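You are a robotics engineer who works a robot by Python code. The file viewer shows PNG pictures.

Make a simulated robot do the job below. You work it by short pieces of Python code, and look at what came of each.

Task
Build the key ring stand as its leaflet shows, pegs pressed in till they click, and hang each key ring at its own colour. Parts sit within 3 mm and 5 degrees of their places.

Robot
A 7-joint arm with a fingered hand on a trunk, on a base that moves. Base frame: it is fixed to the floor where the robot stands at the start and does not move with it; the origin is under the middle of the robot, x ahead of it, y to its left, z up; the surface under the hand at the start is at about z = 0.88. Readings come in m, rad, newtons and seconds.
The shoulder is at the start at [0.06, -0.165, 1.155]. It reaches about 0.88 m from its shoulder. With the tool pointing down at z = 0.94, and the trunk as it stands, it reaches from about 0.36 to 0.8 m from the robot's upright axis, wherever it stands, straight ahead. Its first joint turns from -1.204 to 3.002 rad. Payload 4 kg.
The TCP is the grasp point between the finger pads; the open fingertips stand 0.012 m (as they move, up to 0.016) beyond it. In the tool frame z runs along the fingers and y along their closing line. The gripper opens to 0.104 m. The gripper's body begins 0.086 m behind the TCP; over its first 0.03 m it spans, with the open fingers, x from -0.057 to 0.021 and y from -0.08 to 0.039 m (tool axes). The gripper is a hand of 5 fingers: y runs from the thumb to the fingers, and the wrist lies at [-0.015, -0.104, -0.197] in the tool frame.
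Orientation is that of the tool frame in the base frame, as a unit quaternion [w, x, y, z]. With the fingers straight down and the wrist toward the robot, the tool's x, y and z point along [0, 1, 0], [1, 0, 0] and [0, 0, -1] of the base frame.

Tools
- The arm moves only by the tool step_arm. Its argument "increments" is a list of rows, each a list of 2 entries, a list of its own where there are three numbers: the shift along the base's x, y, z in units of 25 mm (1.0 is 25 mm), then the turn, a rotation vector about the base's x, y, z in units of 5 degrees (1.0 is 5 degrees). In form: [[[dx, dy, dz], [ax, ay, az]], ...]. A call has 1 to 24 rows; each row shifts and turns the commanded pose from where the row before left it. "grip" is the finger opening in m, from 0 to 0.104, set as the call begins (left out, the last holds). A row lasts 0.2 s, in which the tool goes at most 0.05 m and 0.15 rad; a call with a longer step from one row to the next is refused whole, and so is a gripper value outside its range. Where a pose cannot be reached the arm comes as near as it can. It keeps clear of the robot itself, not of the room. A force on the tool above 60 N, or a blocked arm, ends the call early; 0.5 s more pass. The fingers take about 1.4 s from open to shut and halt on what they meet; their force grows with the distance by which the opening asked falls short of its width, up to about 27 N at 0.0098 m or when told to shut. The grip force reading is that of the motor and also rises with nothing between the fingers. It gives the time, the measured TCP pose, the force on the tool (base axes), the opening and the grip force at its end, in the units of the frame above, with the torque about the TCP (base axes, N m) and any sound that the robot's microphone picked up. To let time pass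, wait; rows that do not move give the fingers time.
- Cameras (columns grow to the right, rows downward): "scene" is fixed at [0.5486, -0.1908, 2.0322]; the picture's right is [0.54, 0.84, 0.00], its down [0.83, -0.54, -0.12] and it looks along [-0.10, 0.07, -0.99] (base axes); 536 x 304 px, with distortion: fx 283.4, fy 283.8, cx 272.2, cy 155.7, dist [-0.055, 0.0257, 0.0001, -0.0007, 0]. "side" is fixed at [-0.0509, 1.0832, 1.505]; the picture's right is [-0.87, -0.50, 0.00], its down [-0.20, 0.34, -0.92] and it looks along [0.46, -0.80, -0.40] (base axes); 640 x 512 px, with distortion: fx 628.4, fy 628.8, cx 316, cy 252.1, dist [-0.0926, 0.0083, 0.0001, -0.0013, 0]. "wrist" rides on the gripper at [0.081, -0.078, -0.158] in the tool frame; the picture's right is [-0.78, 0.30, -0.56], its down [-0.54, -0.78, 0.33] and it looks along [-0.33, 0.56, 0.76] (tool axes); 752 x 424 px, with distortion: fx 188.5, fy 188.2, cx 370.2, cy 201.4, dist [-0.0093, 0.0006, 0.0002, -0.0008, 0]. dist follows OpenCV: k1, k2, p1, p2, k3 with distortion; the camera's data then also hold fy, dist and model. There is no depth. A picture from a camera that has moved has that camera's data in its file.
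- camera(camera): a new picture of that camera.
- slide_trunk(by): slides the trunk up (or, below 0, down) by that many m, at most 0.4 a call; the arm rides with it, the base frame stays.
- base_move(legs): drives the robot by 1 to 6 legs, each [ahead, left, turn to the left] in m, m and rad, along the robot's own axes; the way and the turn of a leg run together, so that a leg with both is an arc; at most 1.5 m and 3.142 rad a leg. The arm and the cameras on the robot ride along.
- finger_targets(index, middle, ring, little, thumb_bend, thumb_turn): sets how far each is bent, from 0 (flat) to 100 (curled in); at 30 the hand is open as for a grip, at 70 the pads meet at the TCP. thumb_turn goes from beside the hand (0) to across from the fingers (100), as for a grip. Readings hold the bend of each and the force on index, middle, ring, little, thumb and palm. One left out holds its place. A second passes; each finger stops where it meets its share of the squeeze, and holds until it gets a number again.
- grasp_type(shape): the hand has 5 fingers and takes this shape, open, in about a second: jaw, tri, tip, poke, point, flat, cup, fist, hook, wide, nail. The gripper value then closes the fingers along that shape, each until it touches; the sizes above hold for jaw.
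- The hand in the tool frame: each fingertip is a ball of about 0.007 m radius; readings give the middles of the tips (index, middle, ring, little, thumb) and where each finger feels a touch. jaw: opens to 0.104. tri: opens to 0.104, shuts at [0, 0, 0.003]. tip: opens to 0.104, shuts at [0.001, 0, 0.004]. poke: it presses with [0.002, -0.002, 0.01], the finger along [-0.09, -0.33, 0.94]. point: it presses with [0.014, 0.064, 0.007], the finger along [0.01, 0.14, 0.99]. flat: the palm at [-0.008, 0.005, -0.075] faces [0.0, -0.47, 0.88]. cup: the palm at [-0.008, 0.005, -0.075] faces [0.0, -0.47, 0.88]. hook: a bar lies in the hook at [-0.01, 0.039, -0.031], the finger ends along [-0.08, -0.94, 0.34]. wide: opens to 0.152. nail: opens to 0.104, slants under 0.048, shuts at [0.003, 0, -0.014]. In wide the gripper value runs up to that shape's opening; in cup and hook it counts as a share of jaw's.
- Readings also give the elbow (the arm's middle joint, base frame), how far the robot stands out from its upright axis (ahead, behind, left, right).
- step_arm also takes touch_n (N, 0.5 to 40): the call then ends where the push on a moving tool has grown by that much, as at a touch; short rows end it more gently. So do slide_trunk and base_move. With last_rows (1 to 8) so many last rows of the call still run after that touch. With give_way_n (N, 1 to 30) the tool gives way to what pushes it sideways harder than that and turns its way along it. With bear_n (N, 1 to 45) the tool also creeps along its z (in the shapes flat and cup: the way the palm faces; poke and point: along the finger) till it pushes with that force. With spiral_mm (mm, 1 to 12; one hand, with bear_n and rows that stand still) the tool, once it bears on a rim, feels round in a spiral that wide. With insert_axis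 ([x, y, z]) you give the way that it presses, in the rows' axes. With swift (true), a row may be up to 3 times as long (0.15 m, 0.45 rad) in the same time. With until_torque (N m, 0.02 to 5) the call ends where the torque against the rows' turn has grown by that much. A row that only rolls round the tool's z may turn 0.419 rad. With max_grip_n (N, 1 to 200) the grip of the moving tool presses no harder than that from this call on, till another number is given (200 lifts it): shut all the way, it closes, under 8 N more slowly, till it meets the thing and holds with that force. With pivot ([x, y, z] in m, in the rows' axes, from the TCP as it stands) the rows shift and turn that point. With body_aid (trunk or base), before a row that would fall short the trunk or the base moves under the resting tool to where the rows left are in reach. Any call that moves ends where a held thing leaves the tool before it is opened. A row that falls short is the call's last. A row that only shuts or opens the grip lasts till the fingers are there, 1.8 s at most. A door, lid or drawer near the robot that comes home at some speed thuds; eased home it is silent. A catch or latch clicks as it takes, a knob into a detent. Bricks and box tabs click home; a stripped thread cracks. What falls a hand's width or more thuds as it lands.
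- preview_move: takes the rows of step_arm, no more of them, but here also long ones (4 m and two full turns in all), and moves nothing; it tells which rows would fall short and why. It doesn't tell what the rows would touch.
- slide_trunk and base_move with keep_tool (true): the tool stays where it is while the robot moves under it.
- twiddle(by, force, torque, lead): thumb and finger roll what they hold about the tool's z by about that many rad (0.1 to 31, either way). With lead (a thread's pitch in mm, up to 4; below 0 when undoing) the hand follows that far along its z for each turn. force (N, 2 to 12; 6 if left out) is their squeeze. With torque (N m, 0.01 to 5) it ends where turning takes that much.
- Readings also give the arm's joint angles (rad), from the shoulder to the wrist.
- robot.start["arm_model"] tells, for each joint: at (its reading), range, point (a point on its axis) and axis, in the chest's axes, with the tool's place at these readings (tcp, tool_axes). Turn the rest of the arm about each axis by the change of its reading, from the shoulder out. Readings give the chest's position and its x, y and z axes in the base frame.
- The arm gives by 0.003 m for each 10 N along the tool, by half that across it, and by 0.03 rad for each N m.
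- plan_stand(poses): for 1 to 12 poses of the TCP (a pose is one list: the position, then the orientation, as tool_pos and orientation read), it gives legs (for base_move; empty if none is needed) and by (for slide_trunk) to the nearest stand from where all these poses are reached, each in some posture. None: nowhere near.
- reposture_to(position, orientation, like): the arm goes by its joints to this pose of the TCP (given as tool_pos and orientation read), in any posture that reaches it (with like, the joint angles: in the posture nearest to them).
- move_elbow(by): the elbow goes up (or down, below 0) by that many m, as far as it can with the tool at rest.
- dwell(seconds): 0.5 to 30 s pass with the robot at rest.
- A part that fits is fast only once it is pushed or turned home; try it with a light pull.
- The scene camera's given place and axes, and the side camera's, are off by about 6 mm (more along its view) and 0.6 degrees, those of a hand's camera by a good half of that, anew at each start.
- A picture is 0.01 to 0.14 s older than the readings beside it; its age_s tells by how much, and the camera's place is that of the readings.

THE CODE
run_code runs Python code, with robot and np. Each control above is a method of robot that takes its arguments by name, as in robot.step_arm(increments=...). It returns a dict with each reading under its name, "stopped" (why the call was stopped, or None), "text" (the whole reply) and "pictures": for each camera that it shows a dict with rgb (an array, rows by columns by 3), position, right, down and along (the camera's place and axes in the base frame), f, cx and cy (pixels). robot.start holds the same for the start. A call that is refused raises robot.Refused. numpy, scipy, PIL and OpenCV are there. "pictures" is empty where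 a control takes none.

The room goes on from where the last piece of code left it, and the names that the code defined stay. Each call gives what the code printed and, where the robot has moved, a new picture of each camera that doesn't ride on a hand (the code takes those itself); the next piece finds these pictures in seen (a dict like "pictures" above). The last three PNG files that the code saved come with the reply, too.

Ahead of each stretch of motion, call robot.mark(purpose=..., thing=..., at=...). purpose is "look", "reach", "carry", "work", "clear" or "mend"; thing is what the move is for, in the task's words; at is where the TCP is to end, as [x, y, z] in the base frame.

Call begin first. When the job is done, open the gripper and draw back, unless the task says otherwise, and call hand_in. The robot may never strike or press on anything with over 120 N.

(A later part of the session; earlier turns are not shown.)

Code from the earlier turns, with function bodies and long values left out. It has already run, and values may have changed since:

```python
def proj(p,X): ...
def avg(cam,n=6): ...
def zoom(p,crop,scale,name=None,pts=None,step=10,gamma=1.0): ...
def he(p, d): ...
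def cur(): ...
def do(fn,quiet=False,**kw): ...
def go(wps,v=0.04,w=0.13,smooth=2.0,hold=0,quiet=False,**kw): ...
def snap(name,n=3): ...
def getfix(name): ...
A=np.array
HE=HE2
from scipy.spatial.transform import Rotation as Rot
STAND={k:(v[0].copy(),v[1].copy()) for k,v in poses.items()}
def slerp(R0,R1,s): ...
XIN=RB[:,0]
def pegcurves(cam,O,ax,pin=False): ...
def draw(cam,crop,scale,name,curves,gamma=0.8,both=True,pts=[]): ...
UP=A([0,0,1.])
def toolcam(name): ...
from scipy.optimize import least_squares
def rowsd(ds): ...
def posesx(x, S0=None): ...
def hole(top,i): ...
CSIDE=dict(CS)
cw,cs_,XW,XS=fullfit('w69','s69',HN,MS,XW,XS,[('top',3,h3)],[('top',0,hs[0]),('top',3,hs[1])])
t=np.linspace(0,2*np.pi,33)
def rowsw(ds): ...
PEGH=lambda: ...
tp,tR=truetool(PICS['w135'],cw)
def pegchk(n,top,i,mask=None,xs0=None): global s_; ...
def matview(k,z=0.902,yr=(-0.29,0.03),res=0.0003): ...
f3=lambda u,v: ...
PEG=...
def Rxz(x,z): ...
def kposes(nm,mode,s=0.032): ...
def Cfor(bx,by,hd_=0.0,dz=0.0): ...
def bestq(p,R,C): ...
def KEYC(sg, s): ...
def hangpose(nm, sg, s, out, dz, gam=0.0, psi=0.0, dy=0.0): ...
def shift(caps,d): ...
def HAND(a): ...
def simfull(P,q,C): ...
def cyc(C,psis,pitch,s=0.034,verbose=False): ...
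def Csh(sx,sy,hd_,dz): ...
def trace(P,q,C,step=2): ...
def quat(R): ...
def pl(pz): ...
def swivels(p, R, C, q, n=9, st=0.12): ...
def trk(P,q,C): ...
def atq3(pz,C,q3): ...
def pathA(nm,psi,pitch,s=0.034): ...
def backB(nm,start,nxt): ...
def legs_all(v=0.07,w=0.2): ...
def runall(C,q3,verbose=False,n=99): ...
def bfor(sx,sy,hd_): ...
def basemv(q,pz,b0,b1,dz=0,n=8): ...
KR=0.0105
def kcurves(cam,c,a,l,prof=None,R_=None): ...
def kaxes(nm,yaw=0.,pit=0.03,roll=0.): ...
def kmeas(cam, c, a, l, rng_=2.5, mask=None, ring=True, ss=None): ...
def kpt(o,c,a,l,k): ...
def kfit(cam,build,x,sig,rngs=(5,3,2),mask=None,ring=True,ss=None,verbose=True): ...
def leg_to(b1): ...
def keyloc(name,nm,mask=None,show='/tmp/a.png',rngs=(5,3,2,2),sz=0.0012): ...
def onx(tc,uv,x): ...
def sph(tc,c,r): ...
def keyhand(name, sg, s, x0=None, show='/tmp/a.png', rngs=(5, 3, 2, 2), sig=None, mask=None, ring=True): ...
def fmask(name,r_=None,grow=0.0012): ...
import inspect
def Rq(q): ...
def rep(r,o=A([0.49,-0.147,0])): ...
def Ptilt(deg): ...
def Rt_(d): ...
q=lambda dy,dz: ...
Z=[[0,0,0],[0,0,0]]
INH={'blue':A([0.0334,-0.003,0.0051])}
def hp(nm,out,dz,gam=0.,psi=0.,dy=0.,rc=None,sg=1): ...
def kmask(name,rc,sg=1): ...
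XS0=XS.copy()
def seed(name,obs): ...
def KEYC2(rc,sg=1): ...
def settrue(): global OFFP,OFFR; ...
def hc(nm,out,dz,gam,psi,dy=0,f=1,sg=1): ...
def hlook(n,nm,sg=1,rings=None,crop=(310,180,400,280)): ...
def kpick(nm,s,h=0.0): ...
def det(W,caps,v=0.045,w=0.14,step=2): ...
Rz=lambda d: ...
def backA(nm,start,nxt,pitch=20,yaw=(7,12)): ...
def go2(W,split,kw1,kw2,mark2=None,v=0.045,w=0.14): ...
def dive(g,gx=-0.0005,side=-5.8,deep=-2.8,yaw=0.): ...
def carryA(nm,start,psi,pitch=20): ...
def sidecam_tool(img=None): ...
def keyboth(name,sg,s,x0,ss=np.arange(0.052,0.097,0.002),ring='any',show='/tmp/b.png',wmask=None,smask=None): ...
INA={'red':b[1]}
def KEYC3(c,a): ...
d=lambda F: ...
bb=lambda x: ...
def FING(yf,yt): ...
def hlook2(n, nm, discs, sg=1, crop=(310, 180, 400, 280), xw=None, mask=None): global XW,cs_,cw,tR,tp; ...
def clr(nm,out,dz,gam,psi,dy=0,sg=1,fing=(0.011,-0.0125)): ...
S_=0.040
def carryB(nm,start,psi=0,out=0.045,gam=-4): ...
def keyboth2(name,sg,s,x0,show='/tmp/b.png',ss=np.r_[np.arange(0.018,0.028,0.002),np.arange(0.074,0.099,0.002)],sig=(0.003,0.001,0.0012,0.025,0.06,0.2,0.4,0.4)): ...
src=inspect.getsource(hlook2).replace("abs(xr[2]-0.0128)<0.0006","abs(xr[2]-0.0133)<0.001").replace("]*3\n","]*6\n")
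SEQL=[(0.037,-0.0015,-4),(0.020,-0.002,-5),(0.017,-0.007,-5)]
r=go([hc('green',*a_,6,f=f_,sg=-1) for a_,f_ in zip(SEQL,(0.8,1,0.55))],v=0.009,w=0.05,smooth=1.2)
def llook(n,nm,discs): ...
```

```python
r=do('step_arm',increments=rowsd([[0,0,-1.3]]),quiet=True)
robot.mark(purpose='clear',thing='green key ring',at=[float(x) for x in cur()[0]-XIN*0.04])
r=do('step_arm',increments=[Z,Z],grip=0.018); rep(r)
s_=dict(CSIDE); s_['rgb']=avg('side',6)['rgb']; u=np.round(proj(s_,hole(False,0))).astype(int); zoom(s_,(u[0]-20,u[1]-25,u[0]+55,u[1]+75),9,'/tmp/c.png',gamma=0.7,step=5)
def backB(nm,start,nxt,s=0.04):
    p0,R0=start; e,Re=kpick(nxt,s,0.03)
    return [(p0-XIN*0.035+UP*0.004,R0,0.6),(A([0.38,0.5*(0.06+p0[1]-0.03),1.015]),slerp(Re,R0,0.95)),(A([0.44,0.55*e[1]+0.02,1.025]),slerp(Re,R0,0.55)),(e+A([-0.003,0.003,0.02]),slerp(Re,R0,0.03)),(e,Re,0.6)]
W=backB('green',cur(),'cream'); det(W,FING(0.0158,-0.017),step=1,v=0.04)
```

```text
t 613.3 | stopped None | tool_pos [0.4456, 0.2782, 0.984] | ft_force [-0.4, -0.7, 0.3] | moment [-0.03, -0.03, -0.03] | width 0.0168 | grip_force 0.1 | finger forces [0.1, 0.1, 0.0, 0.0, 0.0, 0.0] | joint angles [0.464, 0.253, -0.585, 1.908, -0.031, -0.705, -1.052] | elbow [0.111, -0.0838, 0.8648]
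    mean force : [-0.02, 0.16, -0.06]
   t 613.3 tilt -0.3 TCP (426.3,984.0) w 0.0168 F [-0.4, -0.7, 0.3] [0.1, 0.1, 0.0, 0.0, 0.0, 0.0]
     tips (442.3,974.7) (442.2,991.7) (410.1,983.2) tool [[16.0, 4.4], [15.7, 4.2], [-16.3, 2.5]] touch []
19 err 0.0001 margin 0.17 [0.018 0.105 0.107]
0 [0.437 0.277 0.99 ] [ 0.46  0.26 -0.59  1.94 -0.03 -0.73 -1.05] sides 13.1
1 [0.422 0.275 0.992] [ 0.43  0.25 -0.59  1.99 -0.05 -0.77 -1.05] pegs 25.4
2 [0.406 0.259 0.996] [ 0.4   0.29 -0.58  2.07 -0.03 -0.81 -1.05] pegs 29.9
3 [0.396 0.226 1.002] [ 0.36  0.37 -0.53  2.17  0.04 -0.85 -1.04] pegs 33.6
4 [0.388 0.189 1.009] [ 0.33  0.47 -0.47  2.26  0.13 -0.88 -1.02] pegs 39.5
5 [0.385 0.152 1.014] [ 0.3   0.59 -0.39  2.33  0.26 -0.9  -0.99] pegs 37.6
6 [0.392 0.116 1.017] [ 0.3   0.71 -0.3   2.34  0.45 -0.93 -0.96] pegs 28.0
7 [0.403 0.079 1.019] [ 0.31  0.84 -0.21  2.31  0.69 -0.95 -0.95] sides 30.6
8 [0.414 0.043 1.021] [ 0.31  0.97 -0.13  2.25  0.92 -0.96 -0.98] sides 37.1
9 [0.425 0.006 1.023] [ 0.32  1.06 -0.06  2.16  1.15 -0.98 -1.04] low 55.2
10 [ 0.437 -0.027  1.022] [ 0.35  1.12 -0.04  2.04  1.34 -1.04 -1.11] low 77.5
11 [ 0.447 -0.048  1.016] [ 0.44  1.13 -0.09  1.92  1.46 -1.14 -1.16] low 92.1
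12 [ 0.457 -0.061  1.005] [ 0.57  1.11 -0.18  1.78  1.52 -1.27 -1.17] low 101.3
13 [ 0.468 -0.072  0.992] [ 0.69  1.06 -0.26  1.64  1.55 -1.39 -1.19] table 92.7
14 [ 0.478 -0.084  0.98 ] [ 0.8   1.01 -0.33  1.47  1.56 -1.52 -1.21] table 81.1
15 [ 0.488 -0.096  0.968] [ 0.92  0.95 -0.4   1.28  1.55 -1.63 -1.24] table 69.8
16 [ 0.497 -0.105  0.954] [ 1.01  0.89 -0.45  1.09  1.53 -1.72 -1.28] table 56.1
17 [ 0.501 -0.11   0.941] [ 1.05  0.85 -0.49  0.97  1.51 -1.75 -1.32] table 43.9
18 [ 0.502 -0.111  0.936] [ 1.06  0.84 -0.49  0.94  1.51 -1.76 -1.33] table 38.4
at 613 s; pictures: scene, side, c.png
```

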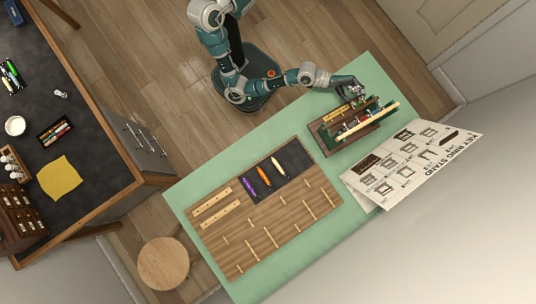

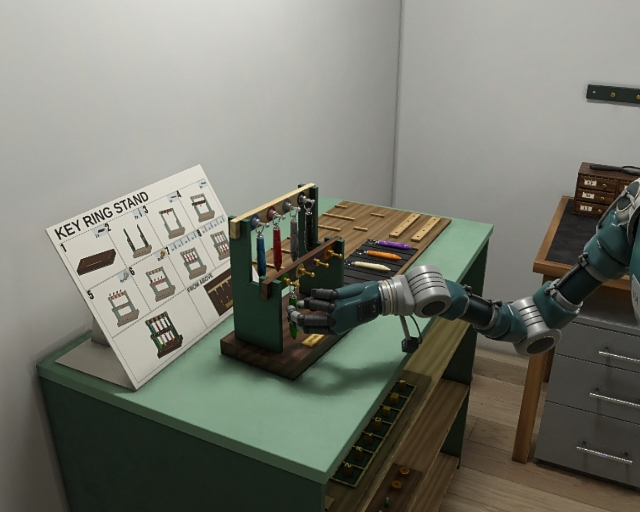

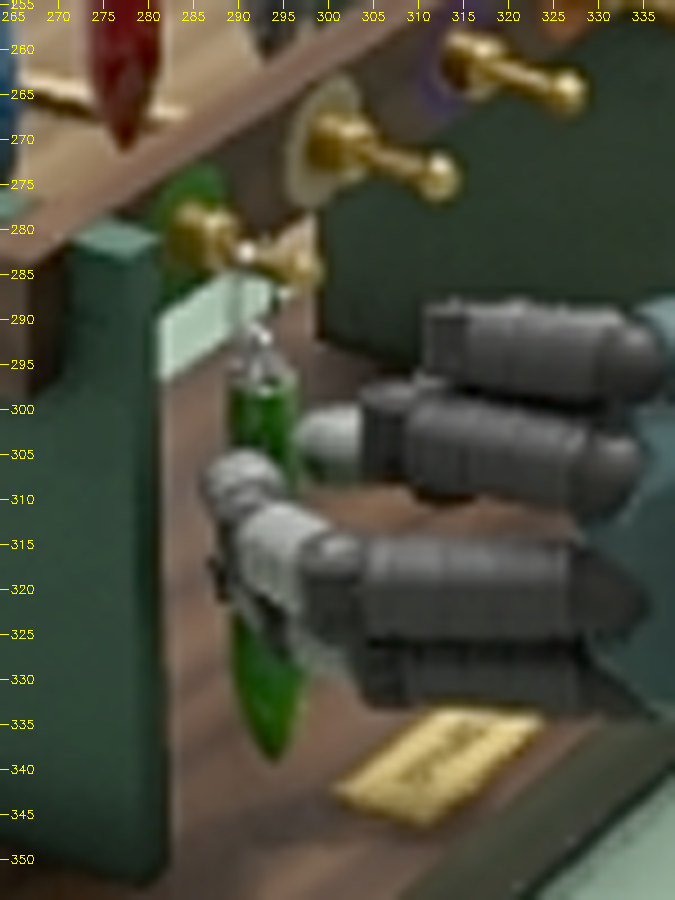

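```python
r=go2(W,5,{},dict(grip=0.015),dict(purpose='reach',thing='cream key ring',at=[float(x) for x in kpick('cream',0.04)[0]]),v=0.04); rep(r)
p=snap('w235',8); c,a,l,g=keyloc('w235','cream',mask=fmask('w235'),rngs=(5,4,3,2,2),show=None)
cam=he(p,HE); draw(cam,(295,195,415,290),6,'/tmp/a.png',kcurves(cam,c,a,l),gamma=0.7)
s_=dict(CSIDE); s_['rgb']=getfix('s')['rgb']; zoom(s_,(215,170,365,360),5,'/tmp/b.png',gamma=0.7)
```

```text
t 614.8 | stopped None | tool_pos [0.393, 0.1903, 1.0055] | ft_force [-0.3, 0.3, -0.7] | moment [0.0, 0.01, 0.01] | width 0.0168 | grip_force 0.1 | finger forces [0.1, 0.0, 0.0, 0.0, 0.0, 0.1] | joint angles [0.323, 0.469, -0.475, 2.25, 0.127, -0.857, -1.03] | elbow [0.0819, -0.1664, 0.8695]
t 618.1 | stopped None | tool_pos [0.5053, -0.1102, 0.9318] | ft_force [-0.3, -0.4, -0.7] | moment [-0.01, -0.02, 0.01] | width 0.0143 | grip_force 0.1 | finger forces [0.1, 0.0, 0.0, 0.1, 0.1, 0.0] | joint angles [1.047, 0.84, -0.482, 0.958, 1.499, -1.751, -1.319] | elbow [0.2101, -0.2308, 1.0509]
   t 618.1 tilt -1.3 TCP (36.4,931.8) w 0.0143 F [-0.3, -0.4, -0.7] [0.1, 0.0, 0.0, 0.1, 0.1, 0.0]
     tips (51.2,928.2) (51.3,927.7) (21.1,929.5) tool [[14.9, 3.3], [15.0, 3.8], [-15.2, 2.6]] touch []
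n body 52 ring 0, med res 0.09 px
w235 cream ring [ 0.5432 -0.1147  0.8987] x [ 1.2 -2.5 -0.3 31.  34.1  0. ] grip point in tool [ 6.8 -5.1 33.3] axis [ 0.999 -0.032 -0.037]
at 618 s; pictures: scene, side, a.png, b.png
```

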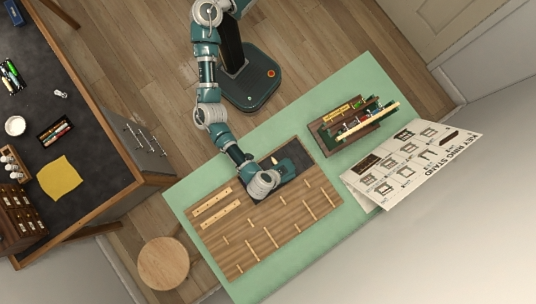

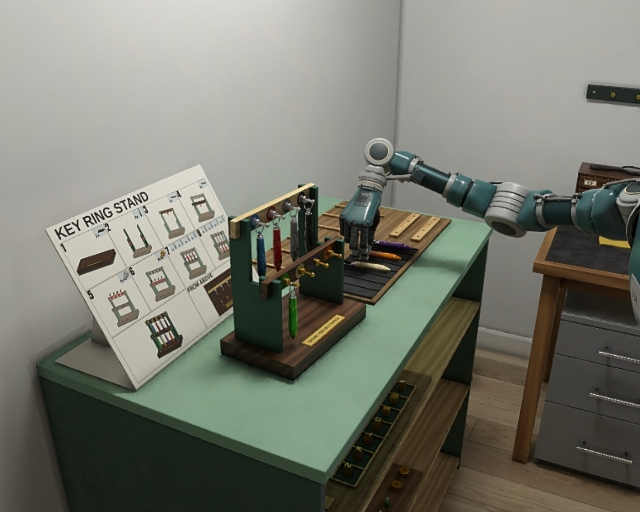

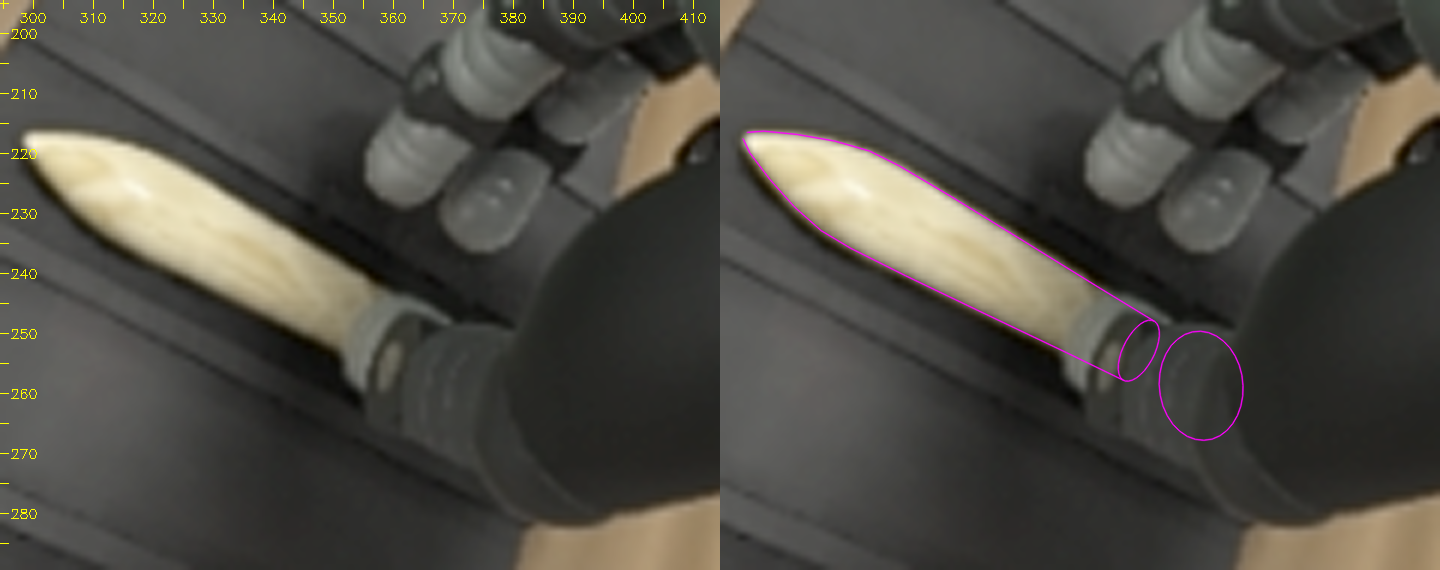

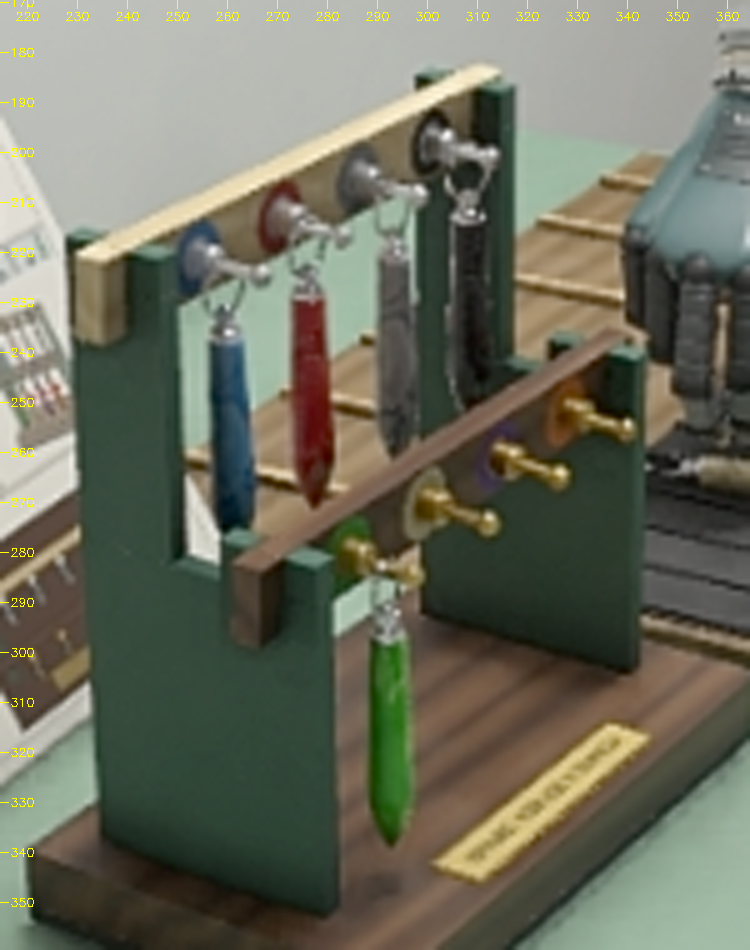

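```python
def picklow(nm,g,n,psi):
    r=do('step_arm',increments=dive(g,gx=0.0045)); rep(r)
    F=A(r['fingertips']); R=Rq(r['orientation']); zs=[(A(r['tool_pos'])+R@F[i])[2] for i in(0,1,4)]
    if r['stopped'] or max(zs[:2])>0.9012 or zs[2]>0.9028 or abs(F[0,1]+F[4,1])>0.004 or max(r['finger forces'])>6:
        print('NOT shut'); zoom(snap('w%d'%n,4),(300,180,410,280),7,'/tmp/a.png',gamma=0.7); return False
    r=do('step_arm',increments=[Z],grip=0.0,max_grip_n=7.5); rep(r)
    robot.mark(purpose='carry',thing=nm+' key ring',at=[float(x) for x in hp(nm,0.017,-0.007,-5,psi,sg=-1)[0]])
    r=do('step_arm',increments=rowsw([[0,0,2],[0,0.3,3.5],[0,0.7,4.5]])); rep(r)
    snap('w%d'%n,6)
    x,b=keyhand('w%d'%n,-1,S_,x0=[0,-0.0026,0.0056,0,0.0,0],mask=fmask('w%d'%n),sig=[0.003,0.001,0.001,0.04,0.04,0.05],rngs=(4,3,2,2),ring=False)
    INH[nm]=b[0]+A([-0.001,0,0.0006]); INA[nm]=b[1]; return True
OFF_LOW=A([0.0008,-0.0028,0.0032])
def carryB(nm,start,psi=0,out=0.045,gam=-4):
    p0,R0=start; e,Re=hp(nm,out,-0.001,gam,psi,sg=-1); e=e+OFF_LOW
    return [(p0+A([-0.002,0.002,0.03]),slerp(R0,Re,0.02),0.6),(A([0.44,0.55*p0[1]+0.02,1.025]),slerp(R0,Re,0.55)),(A([0.383,0.5*(0.06+e[1]-0.03),1.015]),slerp(R0,Re,0.95)),(e-XIN*0.02-A([0,0.004,0]),Re,0.6),(e,Re,0.5)]
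if picklow('cream',g,236,0):
    W=carryB('cream',cur(),0); det(W,FING(0.0115,-0.013)+KEYC3(INH['cream'],INA['cream']),step=1,v=0.04)
```

```text
t 620.1 | stopped None | tool_pos [0.5034, -0.1189, 0.9045] | ft_force [0.3, -0.5, 2.0] | moment [0.06, -0.04, -0.03] | width 0.0144 | grip_force 0.1 | finger forces [1.1, 0.1, 0.0, 0.0, 1.1, 0.0] | joint angles [0.99, 0.846, -0.471, 0.948, 1.501, -1.714, -1.367] | elbow [0.2029, -0.234, 1.0431]
    touch : [[0.007, 0.0162, 0.0123], None, None, None, [-0.0003, -0.0143, 0.0105]]
   t 620.1 tilt -1.3 TCP (27.7,904.5) w 0.0144 F [0.3, -0.5, 2.0] [1.1, 0.1, 0.0, 0.0, 1.1, 0.0]
     tips (41.5,900.2) (42.6,900.4) (12.5,902.2) tool [[13.9, 4.0], [15.0, 3.8], [-15.2, 2.6]] touch [(0, '(43.7,891.8)'), (4, '(13.2,894.3)')]
t 620.9 | stopped None | tool_pos [0.5035, -0.1189, 0.9046] | ft_force [-0.2, -1.4, 2.5] | moment [-0.04, 0.01, -0.01] | width 0.0088 | grip_force 7.6 | finger forces [3.0, 1.5, 0.0, 0.0, 6.6, 0.0] | joint angles [0.99, 0.846, -0.471, 0.946, 1.499, -1.714, -1.368] | elbow [0.2029, -0.234, 1.0431]
    mean force : [0.19, 0.12, 3.15]
    touch : [[0.0084, 0.0061, 0.0053], [-0.009, 0.0061, 0.0038], None, None, [-0.0004, -0.0097, 0.0063]]
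   t 620.9 tilt -1.4 TCP (27.7,904.6) w 0.0088 F [-0.2, -1.4, 2.5] [3.0, 1.5, 0.0, 0.0, 6.6, 0.0]
     tips (38.1,900.2) (38.9,900.1) (13.3,901.2) tool [[10.5, 4.1], [11.3, 4.3], [-14.3, 3.7]] touch [(0, '(33.7,899.1)'), (1, '(33.7,900.7)'), (4, '(17.9,898.5)')]
t 621.9 | stopped None | tool_pos [0.5043, -0.1161, 0.9114] | ft_force [0.3, -0.2, -0.9] | moment [-0.01, 0.01, -0.01] | width 0.0092 | grip_force 7.6 | finger forces [4.1, 3.5, 0.1, 0.1, 7.6, 0.0] | joint angles [1.002, 0.848, -0.469, 0.956, 1.501, -1.726, -1.353] | elbow [0.2027, -0.2366, 1.0448]
    touch : [[0.0081, 0.0059, 0.0041], [-0.0079, 0.0059, 0.0039], None, None, [-0.0007, -0.0079, 0.0042]]
   t 621.9 tilt -1.3 TCP (30.5,911.4) w 0.0092 F [0.3, -0.2, -0.9] [4.1, 3.5, 0.1, 0.1, 7.6, 0.0]
     tips (40.7,906.3) (41.7,906.9) (17.1,908.5) tool [[10.3, 4.8], [11.3, 4.3], [-13.3, 3.2]] touch [(0, '(36.3,907.1)'), (1, '(36.3,907.4)'), (4, '(22.5,907.4)')]
n body 36 ring 0, med res 0.11 px
w236 grip pt mm [-0.8 -3.2  5.4] yaw,pitch,roll deg [-0.7  1.  -0. ] ring [-40.8  -2.7   6.1]
19 err 0.0000 margin 0.14 [0.034 0.133 0.105]
0 [ 0.499 -0.119  0.923] [ 1.01  0.85 -0.47  0.96  1.5  -1.74 -1.34] table 26.0
1 [ 0.497 -0.116  0.939] [ 1.    0.88 -0.45  1.04  1.51 -1.74 -1.31] table 41.2
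2 [ 0.49  -0.108  0.956] [ 0.93  0.93 -0.4   1.2   1.54 -1.67 -1.25] table 55.4
3 [ 0.481 -0.096  0.97 ] [ 0.82  0.99 -0.34  1.41  1.54 -1.56 -1.2 ] table 63.6
4 [ 0.471 -0.084  0.984] [ 0.71  1.05 -0.27  1.6   1.53 -1.43 -1.17] table 71.0
5 [ 0.461 -0.071  0.997] [ 0.59  1.11 -0.21  1.76  1.49 -1.29 -1.13] table 78.5
6 [ 0.451 -0.059  1.011] [ 0.47  1.15 -0.13  1.91  1.43 -1.16 -1.09] table 86.0
7 [ 0.44  -0.04   1.021] [ 0.37  1.17 -0.07  2.04  1.31 -1.04 -1.03] low 88.9
8 [ 0.429 -0.01   1.023] [ 0.32  1.13 -0.09  2.17  1.1  -0.96 -0.93] low 69.0
9 [0.416 0.027 1.021] [ 0.31  1.02 -0.16  2.27  0.82 -0.95 -0.84] sides 47.5
10 [0.404 0.065 1.019] [ 0.31  0.89 -0.25  2.34  0.54 -0.96 -0.8 ] sides 32.6
11 [0.392 0.102 1.017] [ 0.29  0.74 -0.35  2.37  0.26 -0.95 -0.82] pegs 31.4
12 [0.386 0.134 1.013] [ 0.29  0.62 -0.44  2.36  0.06 -0.93 -0.85] pegs 30.5
13 [0.386 0.159 1.009] [ 0.3   0.54 -0.5   2.31 -0.04 -0.92 -0.86] pegs 35.5
14 [0.389 0.182 1.005] [ 0.32  0.46 -0.55  2.26 -0.11 -0.91 -0.87] pegs 30.6
15 [0.392 0.205 1.   ] [ 0.34  0.4  -0.59  2.21 -0.18 -0.89 -0.88] pegs 32.4
16 [0.399 0.222 0.997] [ 0.36  0.35 -0.61  2.15 -0.22 -0.86 -0.88] pegs 24.5
17 [0.409 0.23  0.995] [ 0.38  0.34 -0.61  2.1  -0.22 -0.84 -0.88] pegs 14.7
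18 [0.414 0.23  0.995] [ 0.39  0.34 -0.61  2.09 -0.21 -0.83 -0.88] pegs 10.2
at 622 s; pictures: scene, side, a.png
```

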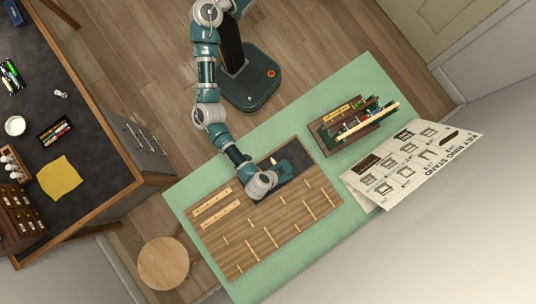

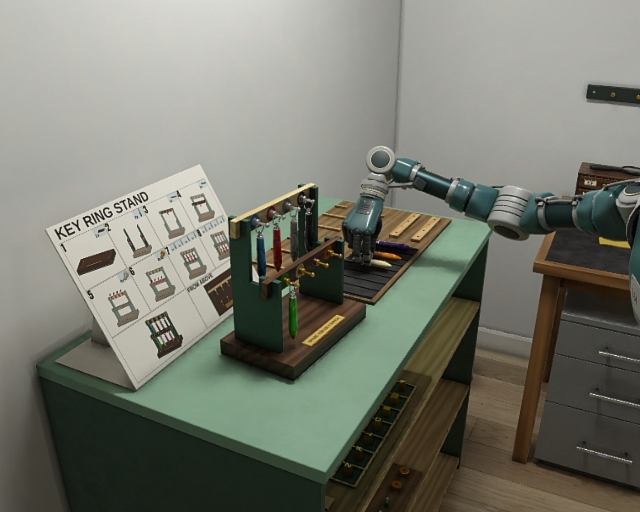

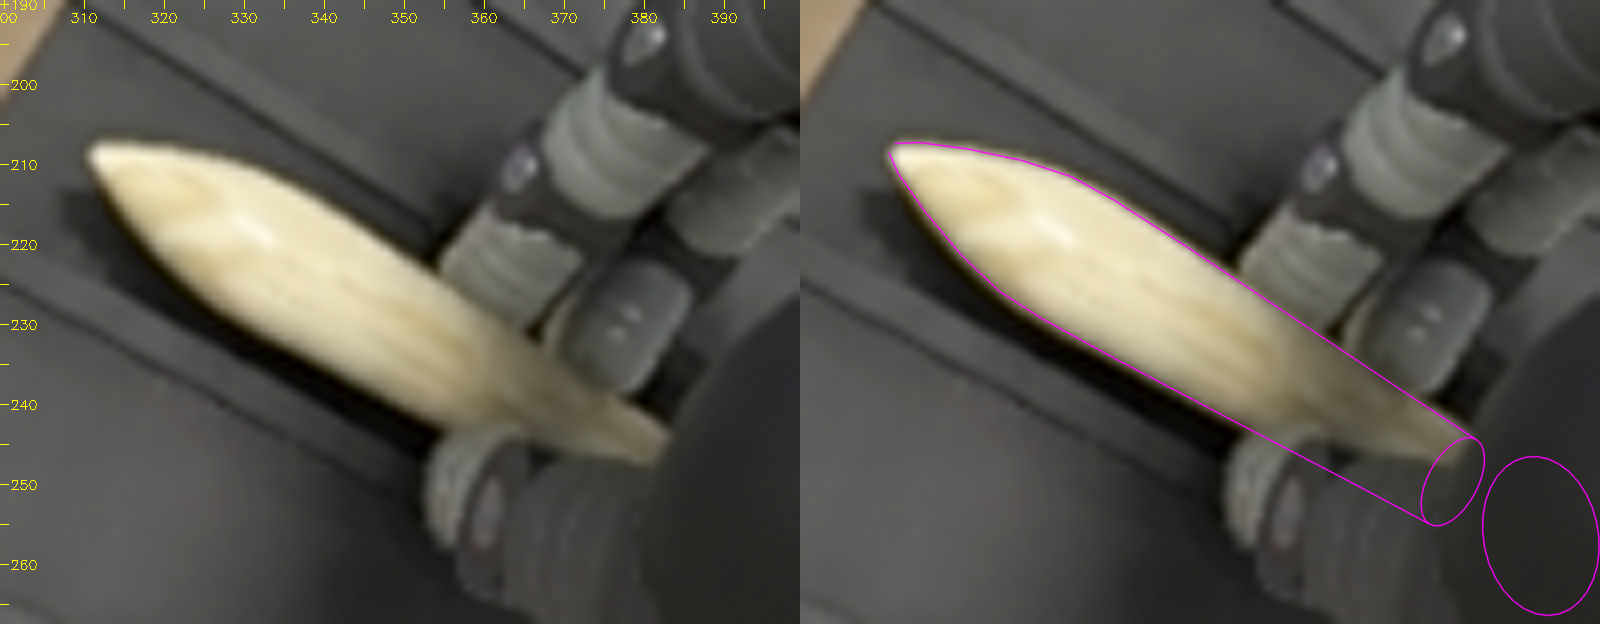

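```python
r=go(W,v=0.04,w=0.14); rep(r)
XW=A([-0.0035,0.0022,0.0006,0.0005,0.0005,-0.004])
rel=llook(237,'cream',[(False,2),(True,1),(True,2),(True,0)])
```

```text
t 626.1 | stopped None | tool_pos [0.4177, 0.2299, 0.9912] | ft_force [-0.1, 0.2, 0.3] | moment [0.02, 0.01, -0.05] | width 0.0101 | grip_force 7.3 | finger forces [3.5, 3.5, 0.0, 0.1, 6.3, 0.1] | joint angles [0.379, 0.33, -0.6, 2.082, -0.215, -0.813, -0.887] | elbow [0.0921, -0.1154, 0.8575]
    touch : [[0.0075, 0.0067, 0.0042], [-0.0091, 0.0059, 0.0039], None, None, [-0.0013, -0.0077, 0.0047]]
   err mm [ 2.6 -2.1 -3.2] deg [ 0.44 -0.02 -0.11]
   t 626.1 tilt 0.4 TCP (378.8,991.2) w 0.0101 F [-0.1, 0.2, 0.3] [3.5, 3.5, 0.0, 0.1, 6.3, 0.1]
     tips (388.8,982.7) (389.7,1000.0) (365.3,991.5) tool [[10.3, 4.8], [11.3, 4.3], [-13.3, 3.2]] touch [(0, '(385.3,983.5)'), (1, '(384.3,1000.1)'), (4, '(370.8,992.1)')]
disc False 2 [ 0.08 -0.05 11.14]
disc True 1 [-1.92 -0.28 12.9 ]
disc True 2 [-1.27  0.22 12.49]
disc True 0 [-0.46  1.04 14.  ]
{('w', 'L'): (39, 0.53), ('w', 'R'): (132, 0.52), ('w', 'top'): (86, 0.41), ('w', 'low'): (116, 0.54), ('w', 'base'): (61, 0.33)}
cam [  5.4   2.8  -0.9 -13.5 -18.9  -7.4]
ring: out 37.8 dy -1.9 dz 0.4
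at 626 s; pictures: scene, side, a.png, c.png
```

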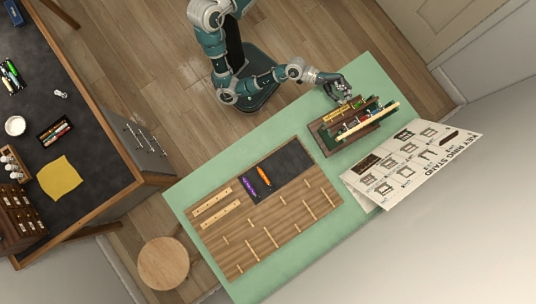

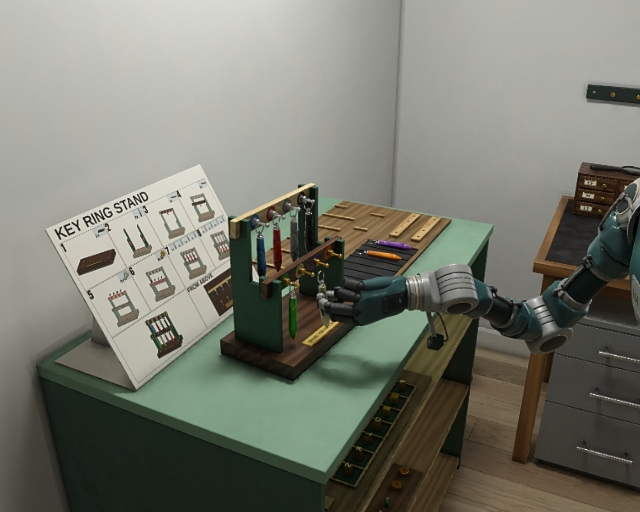

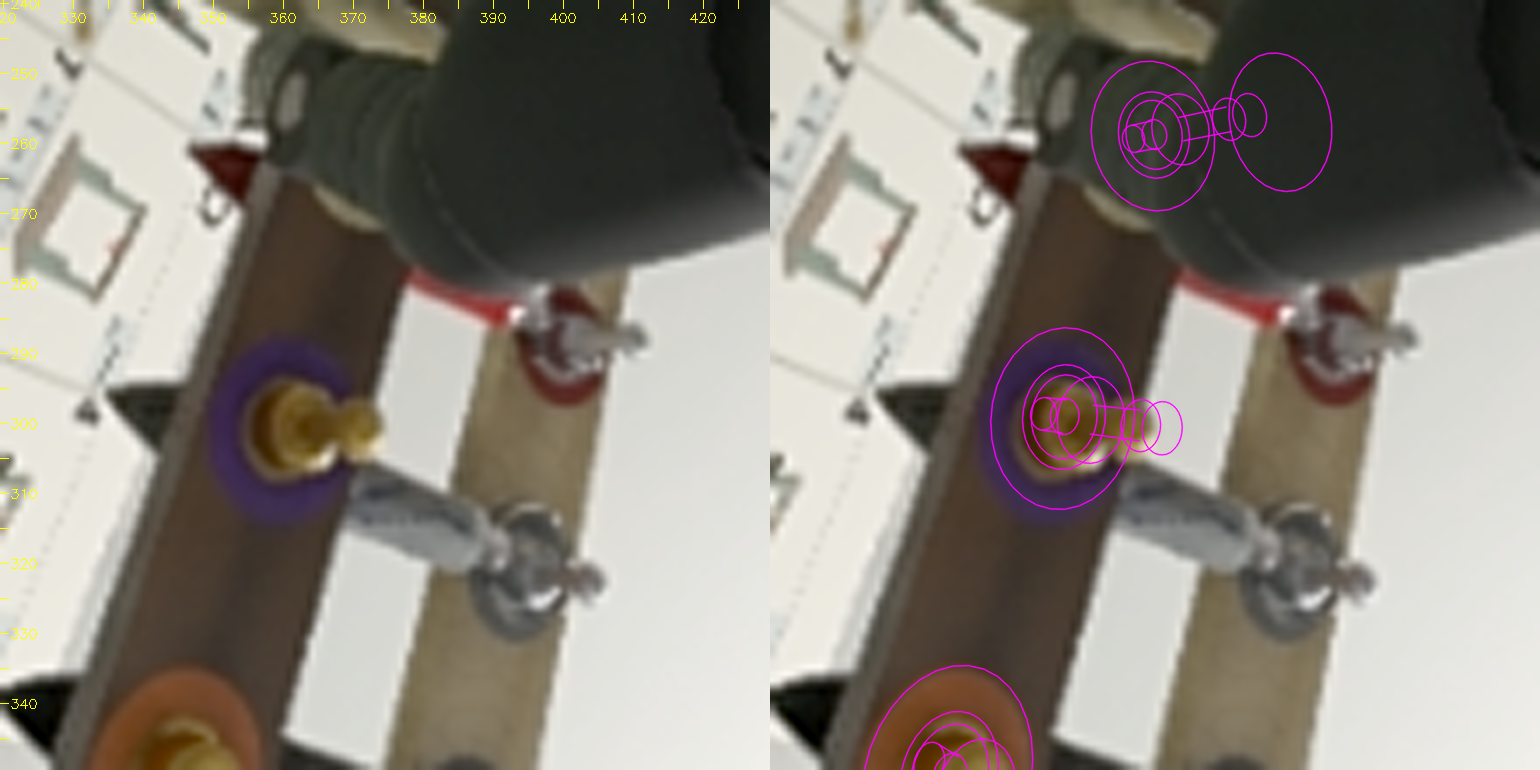

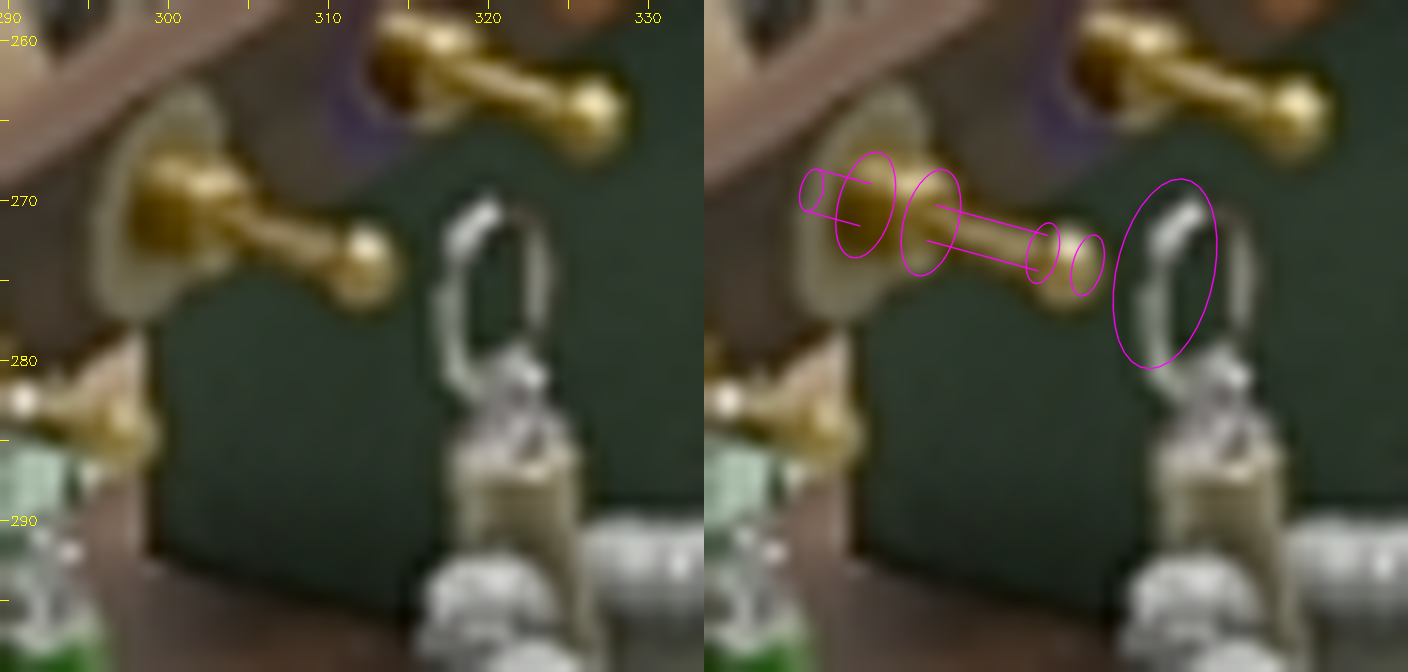

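```python
STAND.update(posesx(XS0))
XW=seed('w237',[(hole(False,2),(359.8,301.0)),(hole(True,2),(393.6,321.3))])
rel=llook(237,'cream',[(False,2),(False,3),(True,2),(True,3)])
```

```text
seed [-0.7  4.8  1.9  0.3  0.   0.3] [ 0.1 -0.1 -0.1  0.1]
disc False 2 [-0.06  0.16 13.71]
disc False 3 [ 0.08 -0.12 14.28]
disc True 2 [-0.27 -0.02 12.25]
disc True 3 [-0.22 -0.4  12.27]
{('w', 'L'): (40, 0.07), ('w', 'R'): (179, 0.21), ('w', 'top'): (82, 0.13), ('w', 'low'): (123, 0.22), ('w', 'base'): (103, 0.12)}
cam [-3.   4.4  0.6 -0.4  0.3 -1.2]
ring: out 44.5 dy -1.0 dz -0.5
at 626 s; pictures: a.png, c.png
```

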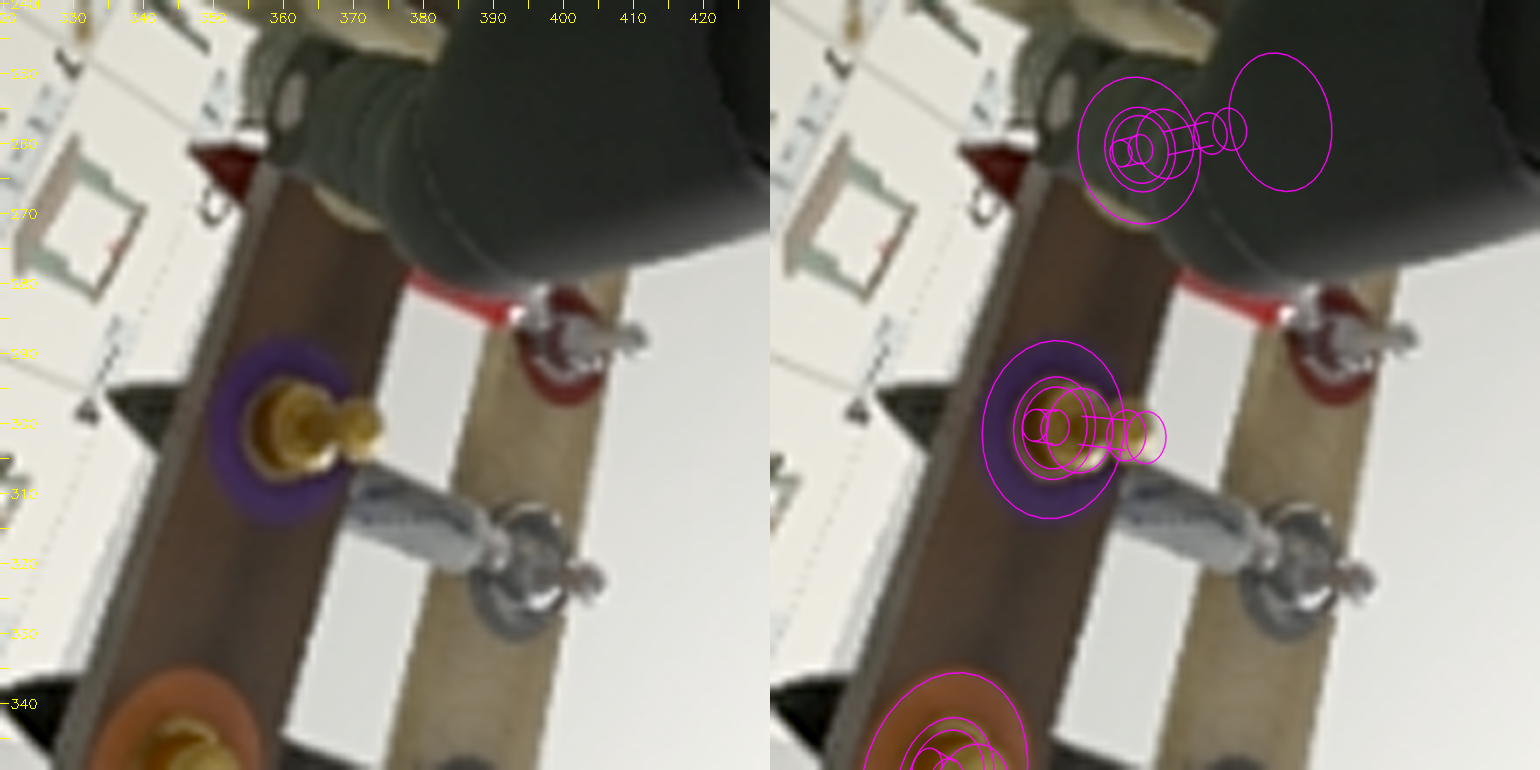

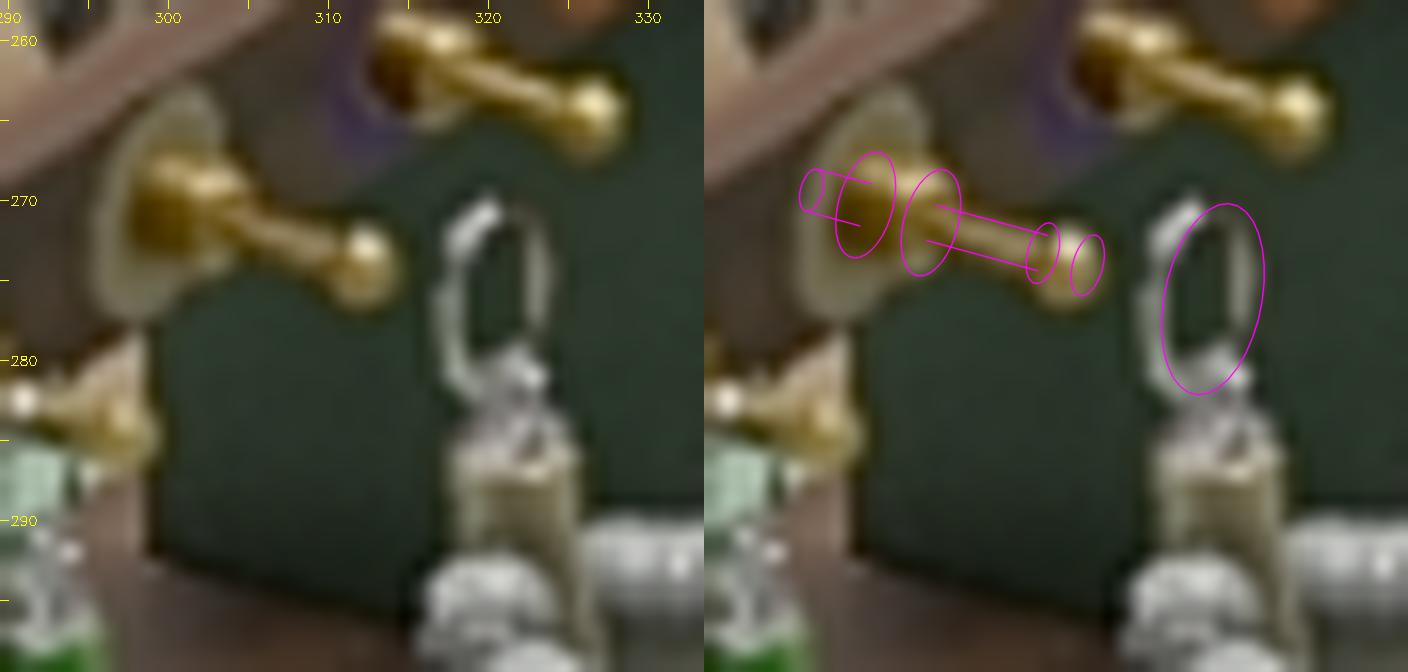

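```python
INH['cream']=INH['cream']+A([0,0.0007,0.0015]); settrue()
SEQL=[(0.036,-0.0015,-4),(0.020,-0.002,-5),(0.017,-0.0075,-5)]
r=go([hc('cream',*a_,0,f=f_,sg=-1) for a_,f_ in zip(SEQL,(0.9,1,0.55))],v=0.009,w=0.05,smooth=1.2); rep(r)
rel=llook(238,'cream',[(False,2),(False,3),(True,2),(True,3)])
```

```text
cmd-true [ 0.3 -2.2  2.7] [-0.42  0.    0.19]
t 627.6 | stopped None | tool_pos [0.4424, 0.2311, 0.9839] | ft_force [-0.1, -0.3, 0.7] | moment [0.02, 0.02, -0.06] | width 0.0101 | grip_force 7.4 | finger forces [3.5, 3.5, 0.0, 0.1, 6.3, 0.0] | joint angles [0.424, 0.347, -0.592, 2.004, -0.157, -0.771, -0.885] | elbow [0.108, -0.1131, 0.8681]
    touch : [[0.0084, 0.0058, 0.0028], [-0.0083, 0.0063, 0.0039], None, None, [-0.0005, -0.0078, 0.0045]]
   err mm [ 2.4  0.5 -4.4] deg [ 0.48 -0.13 -0.05]
   t 627.6 tilt 0.2 TCP (379.3,983.9) w 0.0101 F [-0.1, -0.3, 0.7] [3.5, 3.5, 0.0, 0.1, 6.3, 0.0]
     tips (389.3,975.2) (390.2,992.5) (365.8,984.2) tool [[10.3, 4.8], [11.3, 4.3], [-13.3, 3.2]] touch [(0, '(385.0,975.3)'), (1, '(385.3,991.8)'), (4, '(371.2,984.0)')]
disc False 2 [-0.18 -0.04 13.6 ]
disc False 3 [ 0.07 -0.12 14.15]
disc True 2 [-0.03  0.22 12.39]
disc True 3 [ 0.18 -0.05 12.75]
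{('w', 'L'): (50, 0.07), ('w', 'R'): (178, 0.26), ('w', 'top'): (97, 0.17), ('w', 'low'): (110, 0.2), ('w', 'base'): (97, 0.14)}
cam [-3.3  3.3  2.2  1.9  3.4 -1.6]
ring: out 17.2 dy 1.2 dz -7.5
at 628 s; pictures: scene, side, a.png, c.png
```

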